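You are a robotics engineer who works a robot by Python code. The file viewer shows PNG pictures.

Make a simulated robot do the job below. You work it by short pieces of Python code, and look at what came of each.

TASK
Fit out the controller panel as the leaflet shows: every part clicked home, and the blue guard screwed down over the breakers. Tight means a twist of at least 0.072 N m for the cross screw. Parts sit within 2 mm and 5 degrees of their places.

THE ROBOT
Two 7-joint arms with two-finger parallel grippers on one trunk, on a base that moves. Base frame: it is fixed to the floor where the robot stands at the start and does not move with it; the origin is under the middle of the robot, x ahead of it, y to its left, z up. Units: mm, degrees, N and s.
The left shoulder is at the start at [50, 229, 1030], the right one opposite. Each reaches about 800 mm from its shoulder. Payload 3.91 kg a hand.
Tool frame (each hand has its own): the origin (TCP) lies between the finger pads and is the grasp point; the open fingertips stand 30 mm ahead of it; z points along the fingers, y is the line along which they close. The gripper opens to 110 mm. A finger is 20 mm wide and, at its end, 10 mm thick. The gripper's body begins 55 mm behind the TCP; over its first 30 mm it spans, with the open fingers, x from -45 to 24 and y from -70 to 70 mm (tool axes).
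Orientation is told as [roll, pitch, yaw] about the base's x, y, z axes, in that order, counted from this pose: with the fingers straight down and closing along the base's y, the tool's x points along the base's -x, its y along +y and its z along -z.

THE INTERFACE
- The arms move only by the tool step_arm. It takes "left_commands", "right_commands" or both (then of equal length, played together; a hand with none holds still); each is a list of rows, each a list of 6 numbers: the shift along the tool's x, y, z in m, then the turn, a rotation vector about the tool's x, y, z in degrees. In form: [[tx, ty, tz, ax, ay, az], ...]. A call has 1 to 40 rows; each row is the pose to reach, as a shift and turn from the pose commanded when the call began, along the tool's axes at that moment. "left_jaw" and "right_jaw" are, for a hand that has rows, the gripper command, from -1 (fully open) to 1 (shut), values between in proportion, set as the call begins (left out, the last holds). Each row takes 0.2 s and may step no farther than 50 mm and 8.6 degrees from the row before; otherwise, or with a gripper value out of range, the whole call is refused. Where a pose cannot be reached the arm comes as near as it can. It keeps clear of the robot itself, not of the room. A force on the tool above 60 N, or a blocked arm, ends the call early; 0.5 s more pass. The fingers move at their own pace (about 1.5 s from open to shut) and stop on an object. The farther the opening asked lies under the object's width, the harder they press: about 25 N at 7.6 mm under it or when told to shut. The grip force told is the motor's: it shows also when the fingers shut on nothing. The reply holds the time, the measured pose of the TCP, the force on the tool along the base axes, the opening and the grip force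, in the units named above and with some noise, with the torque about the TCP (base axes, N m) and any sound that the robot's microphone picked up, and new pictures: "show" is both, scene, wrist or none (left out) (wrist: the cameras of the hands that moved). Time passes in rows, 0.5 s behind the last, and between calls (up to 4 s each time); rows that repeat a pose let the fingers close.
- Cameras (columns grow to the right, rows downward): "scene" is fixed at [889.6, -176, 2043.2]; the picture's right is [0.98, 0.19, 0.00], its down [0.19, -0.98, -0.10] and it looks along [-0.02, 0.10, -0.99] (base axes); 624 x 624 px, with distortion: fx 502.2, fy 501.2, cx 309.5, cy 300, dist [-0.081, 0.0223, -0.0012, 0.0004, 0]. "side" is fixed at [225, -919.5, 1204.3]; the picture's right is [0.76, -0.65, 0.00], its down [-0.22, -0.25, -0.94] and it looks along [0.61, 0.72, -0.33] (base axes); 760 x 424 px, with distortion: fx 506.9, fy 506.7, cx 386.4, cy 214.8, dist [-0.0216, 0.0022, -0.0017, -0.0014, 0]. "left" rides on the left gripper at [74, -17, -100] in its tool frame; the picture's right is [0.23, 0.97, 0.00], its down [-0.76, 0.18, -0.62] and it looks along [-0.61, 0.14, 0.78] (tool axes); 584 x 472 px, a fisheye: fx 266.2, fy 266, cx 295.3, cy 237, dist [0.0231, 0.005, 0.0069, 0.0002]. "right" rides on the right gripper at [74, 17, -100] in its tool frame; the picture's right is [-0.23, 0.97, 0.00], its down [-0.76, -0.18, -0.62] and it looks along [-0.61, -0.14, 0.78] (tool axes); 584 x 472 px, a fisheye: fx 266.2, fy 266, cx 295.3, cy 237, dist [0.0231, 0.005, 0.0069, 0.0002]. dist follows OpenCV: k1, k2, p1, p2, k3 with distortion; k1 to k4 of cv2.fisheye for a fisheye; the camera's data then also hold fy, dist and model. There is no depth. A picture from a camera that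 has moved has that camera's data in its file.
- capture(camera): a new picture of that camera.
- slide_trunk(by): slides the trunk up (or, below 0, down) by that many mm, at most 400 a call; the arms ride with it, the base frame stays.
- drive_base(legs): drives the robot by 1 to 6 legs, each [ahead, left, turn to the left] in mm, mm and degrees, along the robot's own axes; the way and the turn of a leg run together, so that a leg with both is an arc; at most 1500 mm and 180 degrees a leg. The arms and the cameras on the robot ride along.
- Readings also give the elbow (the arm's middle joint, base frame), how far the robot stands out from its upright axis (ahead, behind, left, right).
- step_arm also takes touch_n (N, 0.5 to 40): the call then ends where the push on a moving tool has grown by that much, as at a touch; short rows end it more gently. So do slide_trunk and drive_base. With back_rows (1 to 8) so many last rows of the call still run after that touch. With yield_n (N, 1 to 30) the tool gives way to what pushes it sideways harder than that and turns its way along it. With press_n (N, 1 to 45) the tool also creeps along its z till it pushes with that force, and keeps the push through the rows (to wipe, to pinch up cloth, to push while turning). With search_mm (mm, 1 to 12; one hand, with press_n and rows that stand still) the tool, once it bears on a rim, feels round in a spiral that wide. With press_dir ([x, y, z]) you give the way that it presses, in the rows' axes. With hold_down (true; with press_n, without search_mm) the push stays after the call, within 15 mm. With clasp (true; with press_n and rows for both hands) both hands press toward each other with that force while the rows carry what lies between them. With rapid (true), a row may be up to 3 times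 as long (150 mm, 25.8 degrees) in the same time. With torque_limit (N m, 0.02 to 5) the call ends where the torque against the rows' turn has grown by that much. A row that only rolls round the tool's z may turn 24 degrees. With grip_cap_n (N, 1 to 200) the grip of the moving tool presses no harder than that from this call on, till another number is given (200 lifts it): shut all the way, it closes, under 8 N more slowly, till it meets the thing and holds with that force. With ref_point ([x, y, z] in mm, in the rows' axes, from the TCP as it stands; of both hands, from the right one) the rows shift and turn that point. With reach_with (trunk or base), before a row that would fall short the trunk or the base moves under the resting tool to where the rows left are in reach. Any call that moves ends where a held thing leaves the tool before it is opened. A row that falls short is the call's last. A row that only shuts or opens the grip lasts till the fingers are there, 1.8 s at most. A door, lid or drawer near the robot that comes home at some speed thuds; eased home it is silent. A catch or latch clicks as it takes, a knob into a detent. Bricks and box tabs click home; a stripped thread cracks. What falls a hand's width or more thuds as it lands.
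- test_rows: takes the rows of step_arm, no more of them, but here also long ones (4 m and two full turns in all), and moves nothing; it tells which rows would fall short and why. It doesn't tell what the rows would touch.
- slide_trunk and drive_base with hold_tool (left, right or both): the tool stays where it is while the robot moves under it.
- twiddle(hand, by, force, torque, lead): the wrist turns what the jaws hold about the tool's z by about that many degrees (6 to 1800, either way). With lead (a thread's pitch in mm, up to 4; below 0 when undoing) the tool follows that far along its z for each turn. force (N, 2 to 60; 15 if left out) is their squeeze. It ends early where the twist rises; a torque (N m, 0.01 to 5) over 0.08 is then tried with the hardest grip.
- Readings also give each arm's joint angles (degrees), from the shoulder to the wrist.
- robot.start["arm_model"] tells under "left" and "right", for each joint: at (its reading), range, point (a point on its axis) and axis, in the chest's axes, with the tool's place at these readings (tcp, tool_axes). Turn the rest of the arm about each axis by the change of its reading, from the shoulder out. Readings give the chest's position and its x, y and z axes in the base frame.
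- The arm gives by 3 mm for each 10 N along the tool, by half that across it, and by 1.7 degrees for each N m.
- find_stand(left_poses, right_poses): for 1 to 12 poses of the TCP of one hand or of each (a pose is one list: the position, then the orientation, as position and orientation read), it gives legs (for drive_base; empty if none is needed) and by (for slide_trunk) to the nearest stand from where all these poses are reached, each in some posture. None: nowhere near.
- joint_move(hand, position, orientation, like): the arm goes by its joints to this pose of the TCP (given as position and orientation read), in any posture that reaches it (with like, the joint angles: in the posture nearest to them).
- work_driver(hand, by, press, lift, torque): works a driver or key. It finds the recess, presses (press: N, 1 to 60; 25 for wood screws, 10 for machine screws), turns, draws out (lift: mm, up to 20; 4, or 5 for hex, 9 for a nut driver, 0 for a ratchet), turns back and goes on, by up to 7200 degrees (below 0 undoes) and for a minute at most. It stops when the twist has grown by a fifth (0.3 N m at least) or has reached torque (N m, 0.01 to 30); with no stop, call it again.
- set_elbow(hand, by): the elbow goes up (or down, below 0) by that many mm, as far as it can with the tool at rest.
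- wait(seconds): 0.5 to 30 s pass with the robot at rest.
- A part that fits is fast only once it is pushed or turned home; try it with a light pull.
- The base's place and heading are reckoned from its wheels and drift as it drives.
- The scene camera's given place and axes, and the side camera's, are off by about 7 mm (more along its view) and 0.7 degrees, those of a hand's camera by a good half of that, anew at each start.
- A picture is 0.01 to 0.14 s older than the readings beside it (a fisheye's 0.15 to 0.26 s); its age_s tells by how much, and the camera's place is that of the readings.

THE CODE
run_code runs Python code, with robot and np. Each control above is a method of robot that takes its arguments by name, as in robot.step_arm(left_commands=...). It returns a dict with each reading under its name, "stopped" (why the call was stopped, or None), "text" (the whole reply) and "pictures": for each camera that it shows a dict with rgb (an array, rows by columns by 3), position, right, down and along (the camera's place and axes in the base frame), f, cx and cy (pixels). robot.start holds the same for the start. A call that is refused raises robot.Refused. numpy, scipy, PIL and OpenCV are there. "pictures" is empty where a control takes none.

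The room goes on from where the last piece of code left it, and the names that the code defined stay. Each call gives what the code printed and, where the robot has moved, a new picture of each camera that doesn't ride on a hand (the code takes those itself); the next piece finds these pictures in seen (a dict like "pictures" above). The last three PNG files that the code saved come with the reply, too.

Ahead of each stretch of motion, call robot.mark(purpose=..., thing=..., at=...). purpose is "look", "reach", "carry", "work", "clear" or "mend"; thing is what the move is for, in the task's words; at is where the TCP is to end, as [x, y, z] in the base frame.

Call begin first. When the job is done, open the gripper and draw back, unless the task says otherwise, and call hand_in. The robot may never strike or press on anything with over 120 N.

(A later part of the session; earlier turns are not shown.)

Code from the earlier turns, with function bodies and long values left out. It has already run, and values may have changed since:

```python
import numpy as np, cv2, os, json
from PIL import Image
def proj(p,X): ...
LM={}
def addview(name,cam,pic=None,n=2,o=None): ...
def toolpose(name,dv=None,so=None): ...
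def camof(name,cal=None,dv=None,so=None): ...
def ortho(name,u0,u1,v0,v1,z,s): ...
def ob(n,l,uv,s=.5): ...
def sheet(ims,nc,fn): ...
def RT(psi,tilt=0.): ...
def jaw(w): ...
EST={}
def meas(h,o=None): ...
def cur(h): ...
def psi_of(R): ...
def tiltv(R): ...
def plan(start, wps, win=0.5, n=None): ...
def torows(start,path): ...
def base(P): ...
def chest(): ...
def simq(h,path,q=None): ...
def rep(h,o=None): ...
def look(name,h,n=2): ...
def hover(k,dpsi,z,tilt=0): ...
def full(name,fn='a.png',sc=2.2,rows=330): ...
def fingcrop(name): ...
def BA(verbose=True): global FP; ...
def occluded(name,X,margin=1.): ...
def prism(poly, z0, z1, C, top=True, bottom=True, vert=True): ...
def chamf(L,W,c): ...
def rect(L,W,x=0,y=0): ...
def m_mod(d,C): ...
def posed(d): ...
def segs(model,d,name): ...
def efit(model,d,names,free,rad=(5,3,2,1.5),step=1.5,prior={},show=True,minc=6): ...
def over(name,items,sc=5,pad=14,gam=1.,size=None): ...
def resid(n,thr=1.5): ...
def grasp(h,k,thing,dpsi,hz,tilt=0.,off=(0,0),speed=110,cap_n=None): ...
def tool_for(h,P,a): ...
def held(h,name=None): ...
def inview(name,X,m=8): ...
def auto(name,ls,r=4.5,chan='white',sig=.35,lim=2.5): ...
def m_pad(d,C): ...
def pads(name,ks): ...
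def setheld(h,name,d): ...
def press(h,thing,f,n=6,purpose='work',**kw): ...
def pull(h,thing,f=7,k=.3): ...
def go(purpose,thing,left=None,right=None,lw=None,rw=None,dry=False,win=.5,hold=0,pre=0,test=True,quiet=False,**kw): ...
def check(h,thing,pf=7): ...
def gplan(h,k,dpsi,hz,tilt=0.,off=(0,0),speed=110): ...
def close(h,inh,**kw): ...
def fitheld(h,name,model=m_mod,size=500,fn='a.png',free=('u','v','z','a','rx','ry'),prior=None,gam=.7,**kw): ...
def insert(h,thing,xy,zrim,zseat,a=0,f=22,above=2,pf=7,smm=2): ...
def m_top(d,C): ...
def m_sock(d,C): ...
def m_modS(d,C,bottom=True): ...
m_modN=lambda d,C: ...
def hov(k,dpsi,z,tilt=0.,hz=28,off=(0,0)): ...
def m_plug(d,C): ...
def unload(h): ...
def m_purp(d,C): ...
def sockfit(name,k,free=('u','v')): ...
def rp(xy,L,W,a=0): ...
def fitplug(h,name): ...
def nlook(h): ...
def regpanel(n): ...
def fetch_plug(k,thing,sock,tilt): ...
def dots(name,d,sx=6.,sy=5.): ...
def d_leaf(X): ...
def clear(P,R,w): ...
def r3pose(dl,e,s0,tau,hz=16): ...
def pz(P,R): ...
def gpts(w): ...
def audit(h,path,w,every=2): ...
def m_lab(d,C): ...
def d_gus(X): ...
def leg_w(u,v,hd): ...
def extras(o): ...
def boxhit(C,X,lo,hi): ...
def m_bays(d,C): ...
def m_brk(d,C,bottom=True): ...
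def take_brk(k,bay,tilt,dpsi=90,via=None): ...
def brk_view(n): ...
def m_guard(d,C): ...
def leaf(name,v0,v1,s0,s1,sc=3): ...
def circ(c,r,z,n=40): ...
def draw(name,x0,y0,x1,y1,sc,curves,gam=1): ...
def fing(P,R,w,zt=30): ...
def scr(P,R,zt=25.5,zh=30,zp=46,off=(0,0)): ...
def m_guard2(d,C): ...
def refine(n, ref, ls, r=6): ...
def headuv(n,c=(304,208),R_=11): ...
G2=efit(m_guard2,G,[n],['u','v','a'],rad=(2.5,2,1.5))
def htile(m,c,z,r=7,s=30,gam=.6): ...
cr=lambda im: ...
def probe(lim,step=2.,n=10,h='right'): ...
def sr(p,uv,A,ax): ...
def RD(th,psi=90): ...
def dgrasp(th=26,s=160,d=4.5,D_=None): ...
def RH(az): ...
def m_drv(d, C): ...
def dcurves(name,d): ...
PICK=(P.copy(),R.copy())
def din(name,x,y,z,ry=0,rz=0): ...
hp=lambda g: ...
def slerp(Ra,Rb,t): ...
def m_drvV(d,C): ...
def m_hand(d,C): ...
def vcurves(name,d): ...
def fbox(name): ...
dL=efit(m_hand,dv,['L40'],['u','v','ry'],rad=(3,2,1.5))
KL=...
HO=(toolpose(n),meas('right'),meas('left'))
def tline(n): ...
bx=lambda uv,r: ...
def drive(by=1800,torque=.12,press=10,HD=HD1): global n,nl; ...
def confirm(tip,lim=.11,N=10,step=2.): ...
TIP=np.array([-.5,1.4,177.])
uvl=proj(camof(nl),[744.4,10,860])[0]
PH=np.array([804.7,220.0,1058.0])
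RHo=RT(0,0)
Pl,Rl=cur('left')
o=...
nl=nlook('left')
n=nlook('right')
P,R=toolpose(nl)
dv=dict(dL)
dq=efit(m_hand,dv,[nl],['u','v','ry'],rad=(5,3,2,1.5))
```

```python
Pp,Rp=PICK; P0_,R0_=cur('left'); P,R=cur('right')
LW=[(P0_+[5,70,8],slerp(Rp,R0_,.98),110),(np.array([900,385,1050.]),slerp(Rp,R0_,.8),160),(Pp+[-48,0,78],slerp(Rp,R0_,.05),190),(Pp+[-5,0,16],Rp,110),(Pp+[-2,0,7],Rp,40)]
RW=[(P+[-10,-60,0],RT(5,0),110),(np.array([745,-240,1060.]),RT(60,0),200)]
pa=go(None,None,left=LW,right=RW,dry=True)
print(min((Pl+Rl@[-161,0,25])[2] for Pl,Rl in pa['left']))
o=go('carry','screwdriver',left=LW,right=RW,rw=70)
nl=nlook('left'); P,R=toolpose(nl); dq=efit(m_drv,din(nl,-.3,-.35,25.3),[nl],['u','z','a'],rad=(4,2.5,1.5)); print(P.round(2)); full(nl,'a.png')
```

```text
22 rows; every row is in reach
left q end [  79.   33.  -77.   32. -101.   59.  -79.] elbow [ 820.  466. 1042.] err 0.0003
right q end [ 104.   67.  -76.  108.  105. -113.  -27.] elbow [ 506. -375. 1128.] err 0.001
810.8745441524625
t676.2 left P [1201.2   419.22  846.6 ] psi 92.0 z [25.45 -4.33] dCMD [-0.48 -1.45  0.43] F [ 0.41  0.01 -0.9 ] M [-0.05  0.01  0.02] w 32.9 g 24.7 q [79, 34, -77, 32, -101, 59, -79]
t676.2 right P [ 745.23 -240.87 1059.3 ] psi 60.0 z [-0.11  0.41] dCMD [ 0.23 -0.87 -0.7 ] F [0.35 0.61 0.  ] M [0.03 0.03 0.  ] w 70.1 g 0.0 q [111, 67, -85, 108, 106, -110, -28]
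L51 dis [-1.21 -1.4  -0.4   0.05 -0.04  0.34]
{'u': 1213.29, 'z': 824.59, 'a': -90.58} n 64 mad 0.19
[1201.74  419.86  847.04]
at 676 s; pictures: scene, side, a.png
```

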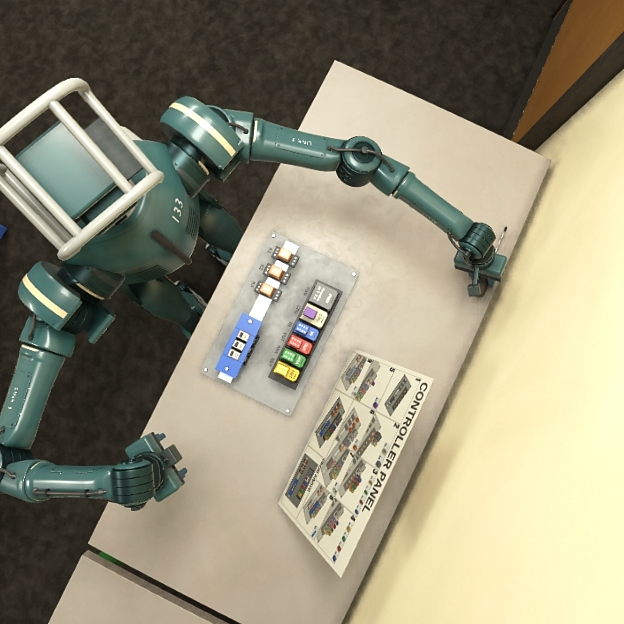

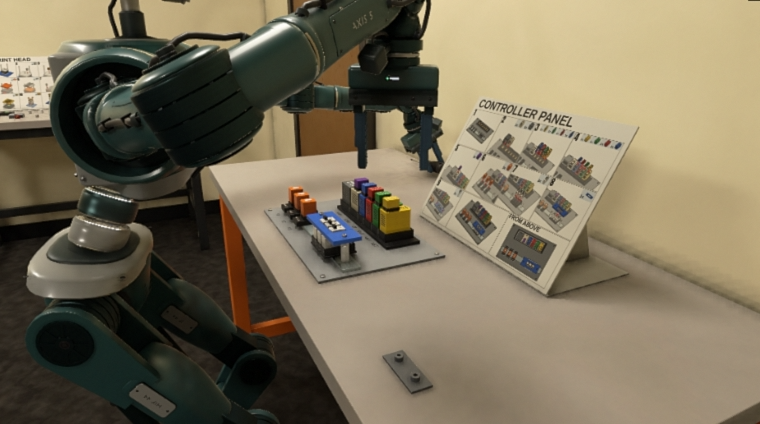

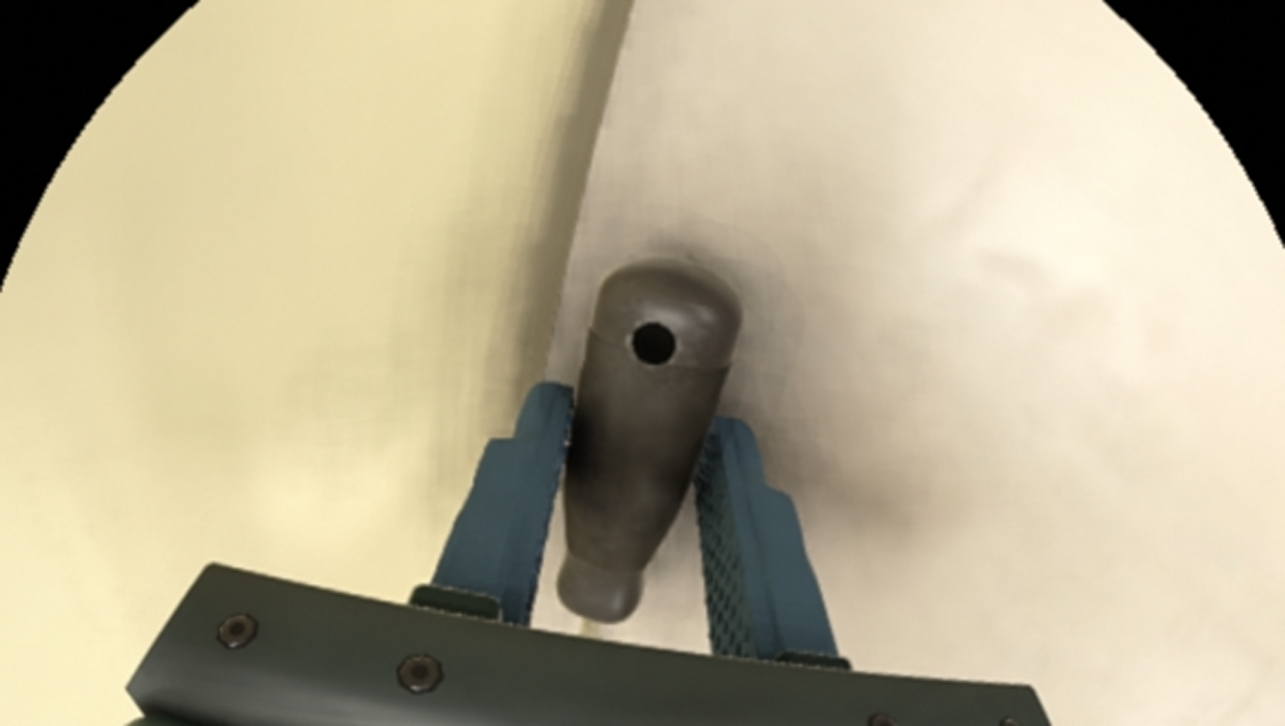

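```python
P,R=cur('left')
o=go('carry','screwdriver',left=[(np.array([1203.5,421,836.5]),R,12)],win=.2,touch_n=2.5)
nl=nlook('left'); P,R=toolpose(nl); dq=efit(m_drv,din(nl,-.3,-.35,25.3),[nl],['u','z','a'],rad=(4,2.5,1.5)); print(P.round(2))
```

```text
t677.9 left P [1203.57  421.61  840.8 ] psi 92.0 z [25.45 -4.33] dCMD [0.07 0.61 4.3 ] F [-0.35  0.53  0.  ] M [-0.02  0.01 -0.02] w 32.9 g 25.1 q [78, 32, -77, 30, -100, 58, -80]
  >> {'stopped': "stopped in row 6 (left hand): the force on the tool changed by as much as was asked; the commanded pose now lies on the row's line, as far along as the tool got"}
L52 dis [ 1.17  1.57  0.83 -0.02  0.02  0.36]
{'u': 1214.62, 'z': 817.63, 'a': -90.6} n 64 mad 0.17
[1203.04  420.97  840.13]
at 678 s; pictures: scene, side
```

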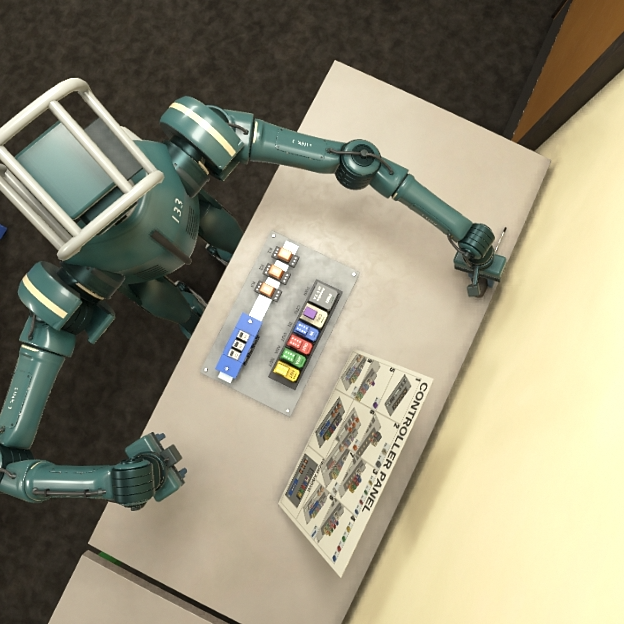

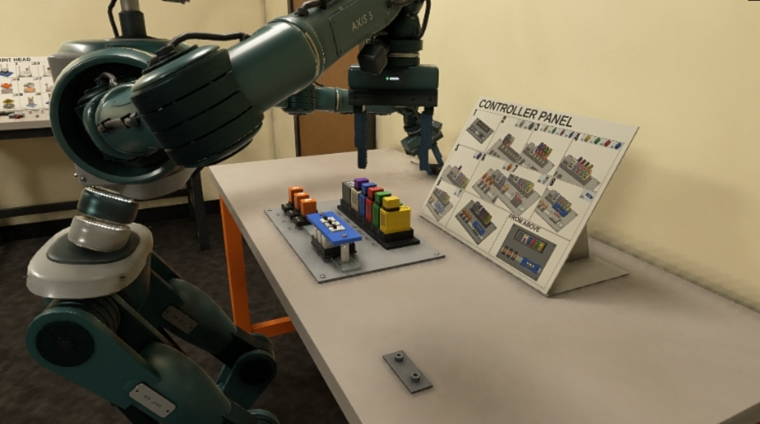

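```python
P,R=cur('left')
o=go('clear','screwdriver',left=[(P-R[:,2]*22,R,45),(P-R[:,2]*90,R,140),(np.array([900,470,1030.]),RT(100,0),200)],lw=39.5,pre=2)
s=robot.capture(camera='scene')['pictures']['scene']; addview('SC1','scene',n=6); addview('SD2','side',n=6)
sheet([ortho(m,1170,1265,350,600,812,2.6) for m in('SC0','SC1')],1,'a.png')
Image.fromarray(ortho('SC1',670,940,-105,320,850,3.2)).save('b.png')
nl=nlook('left'); n=nlook('right'); full(n,'c.png')
```

```text
t682.1 left P [ 900.67  469.78 1029.7 ] psi 99.7 z [-0.02  0.1 ] dCMD [ 0.67 -0.22 -0.3 ] F [ 0.34 -0.12  0.  ] M [-0.02  0.01 -0.04] w 39.6 g 0.1 q [94, 76, -71, 104, -83, 112, -38]
L53 dis [ 0.48 -0.76  0.07 -0.21 -0.11  0.17]
R50 dis [-1.83  0.5   1.28 -0.01  0.   -0.13]
at 682 s; pictures: scene, side, a.png, b.png, c.png
```

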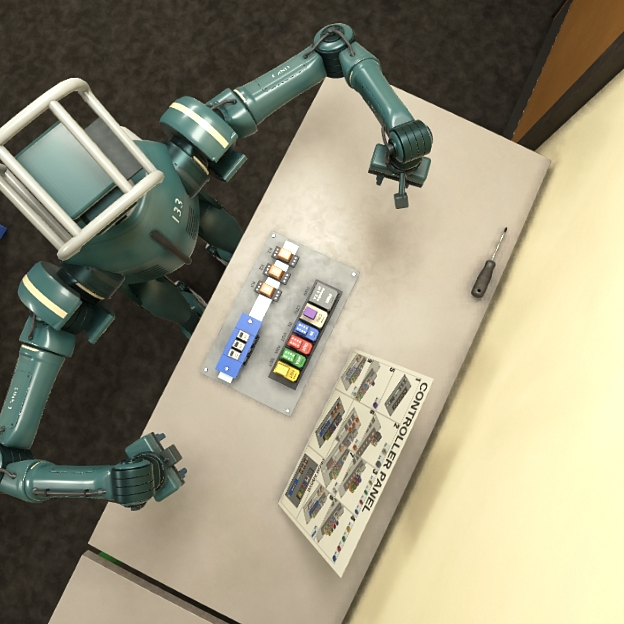

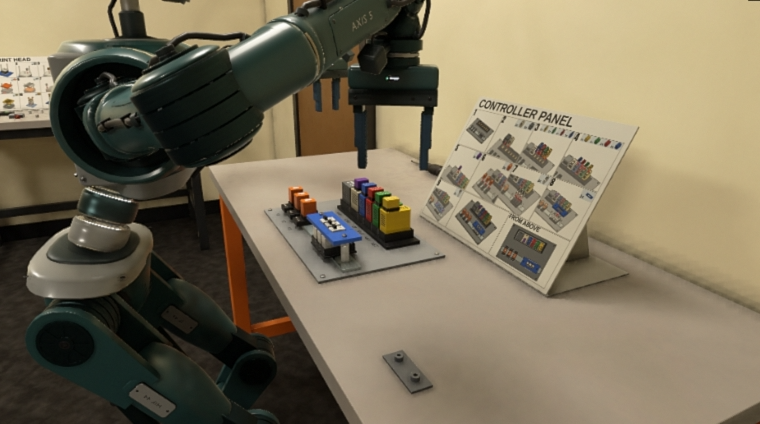

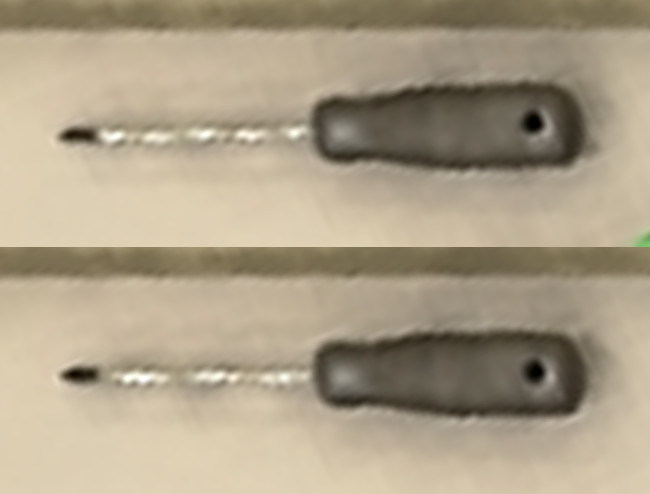

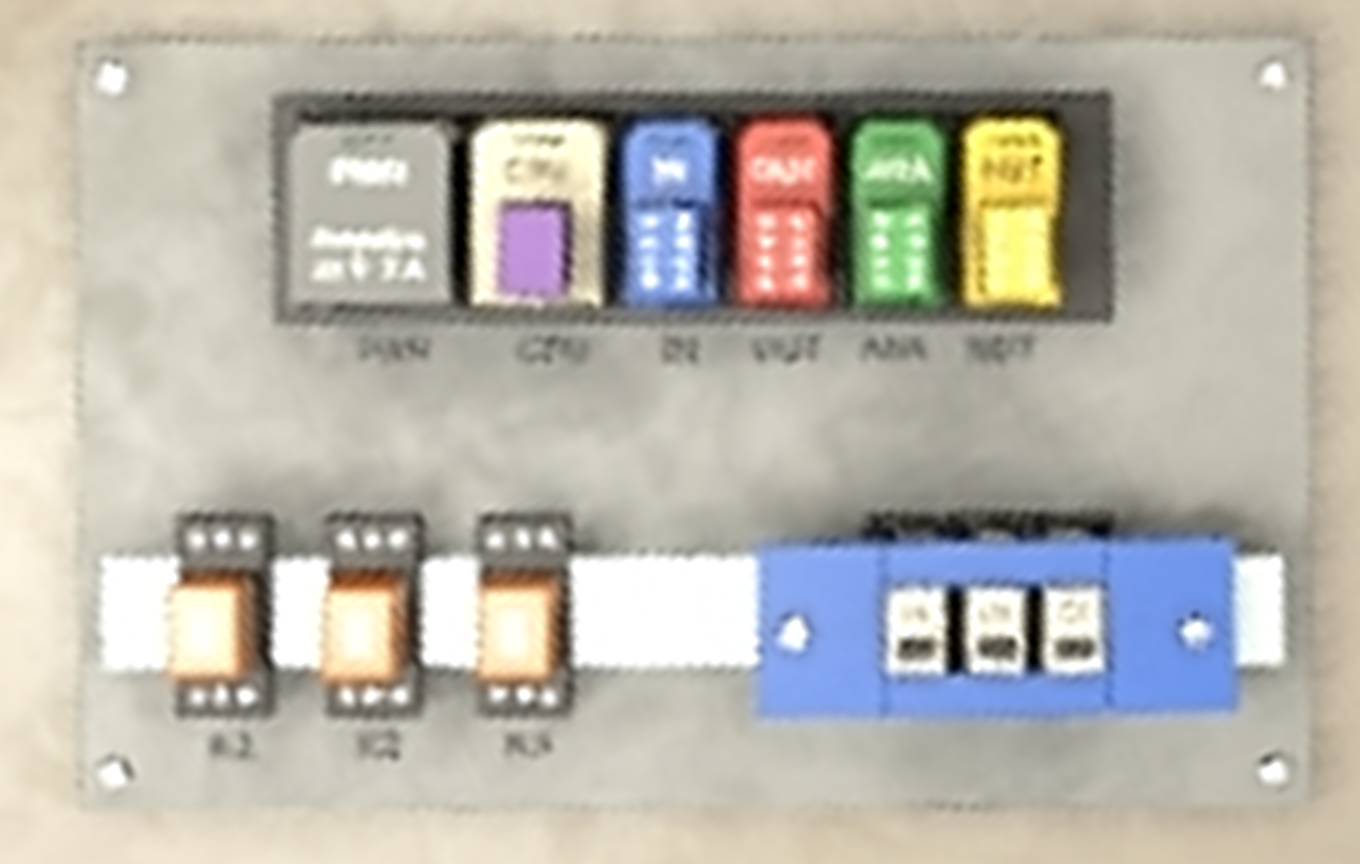

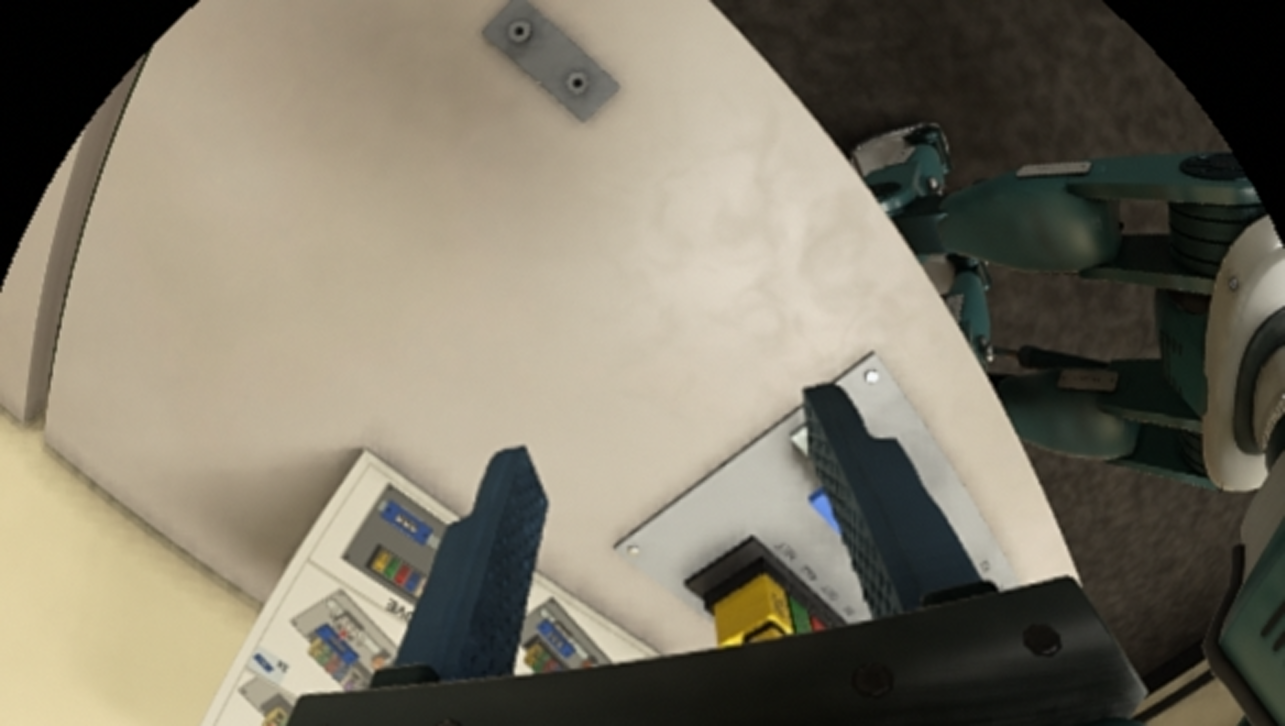

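```python
for m in('R46','R48','R49'): auto(m,KL+['C'],r=3.5,lim=3.5)
BA(False)
Gf=efit(m_guard2,G2,['R46','R48','R49','R44'][:3],['u','v','z','a'],rad=(3,2,1.5))
print('posts centre',((LM['post1']+LM['post2'])/2).round(2),'angle',np.degrees(np.arctan2(*(LM['post1']-LM['post2'])[[1,0]])).round(2))
a=leaf('R3',-290,-145,10,92,4.6); b=ortho('SC1',670,940,-105,320,850,1.5); sheet([a,b],2,'a.png')
Image.fromarray(draw('SD2',255,160,455,295,6,[],.75)).save('b.png')
```

```text
{'u': 744.46, 'v': 8.94, 'z': 850.88, 'a': 90.76} n 349 mad 0.15
posts centre [744.38   9.6  850.64] angle 90.04
at 682 s; pictures: a.png, b.png
```

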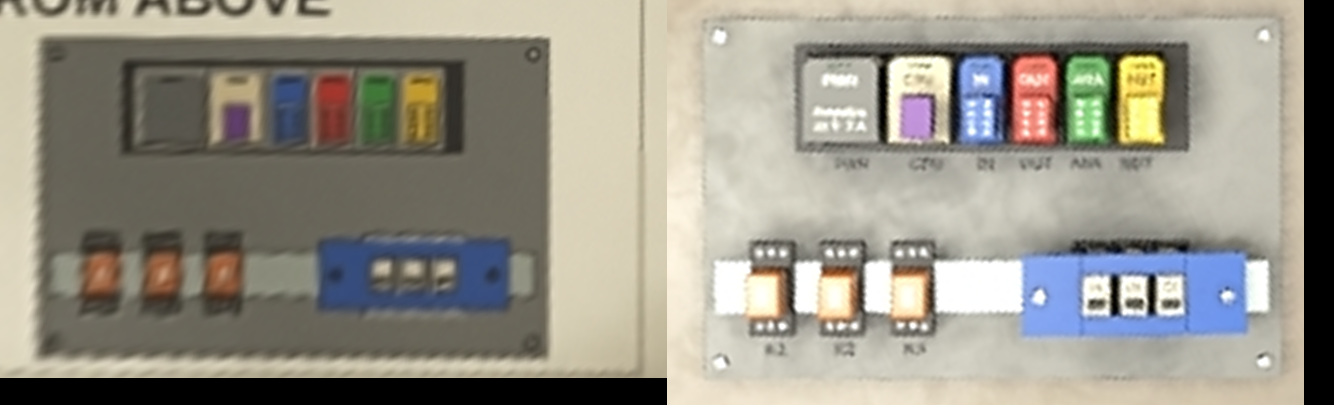

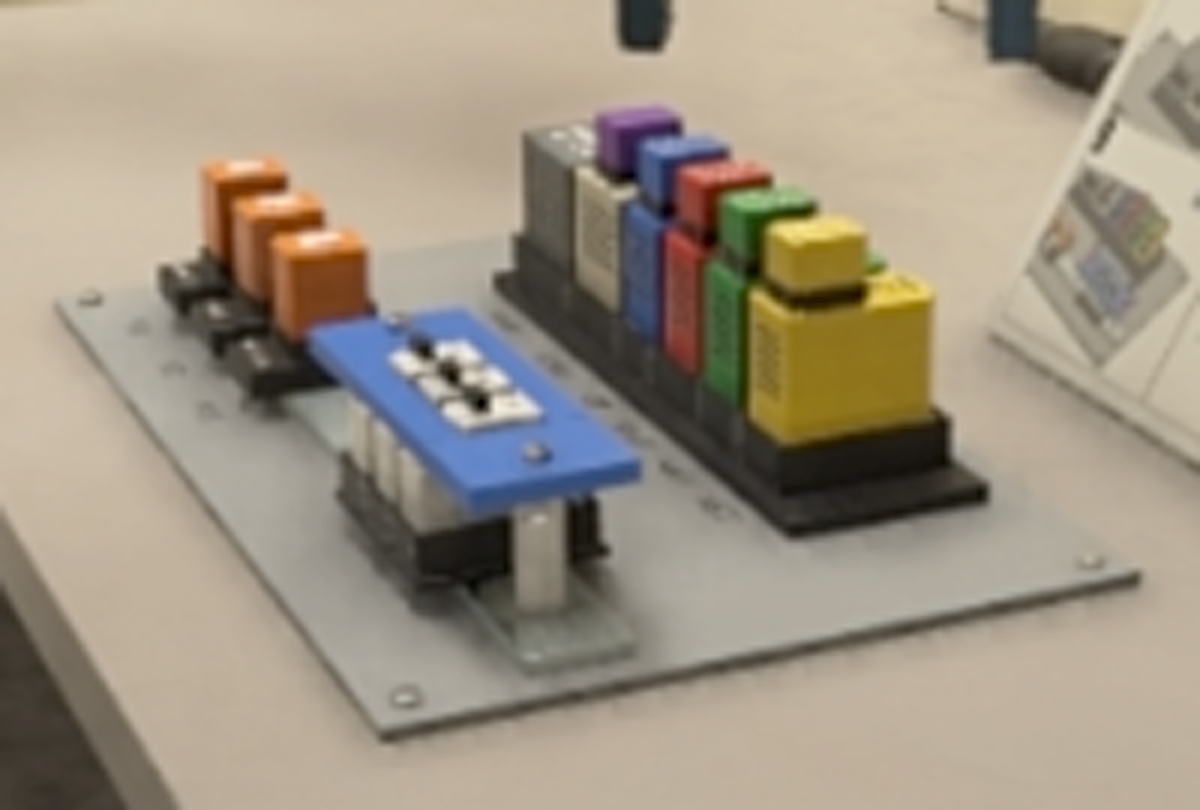

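Request:
hand_in()

```text
Handed in.
```

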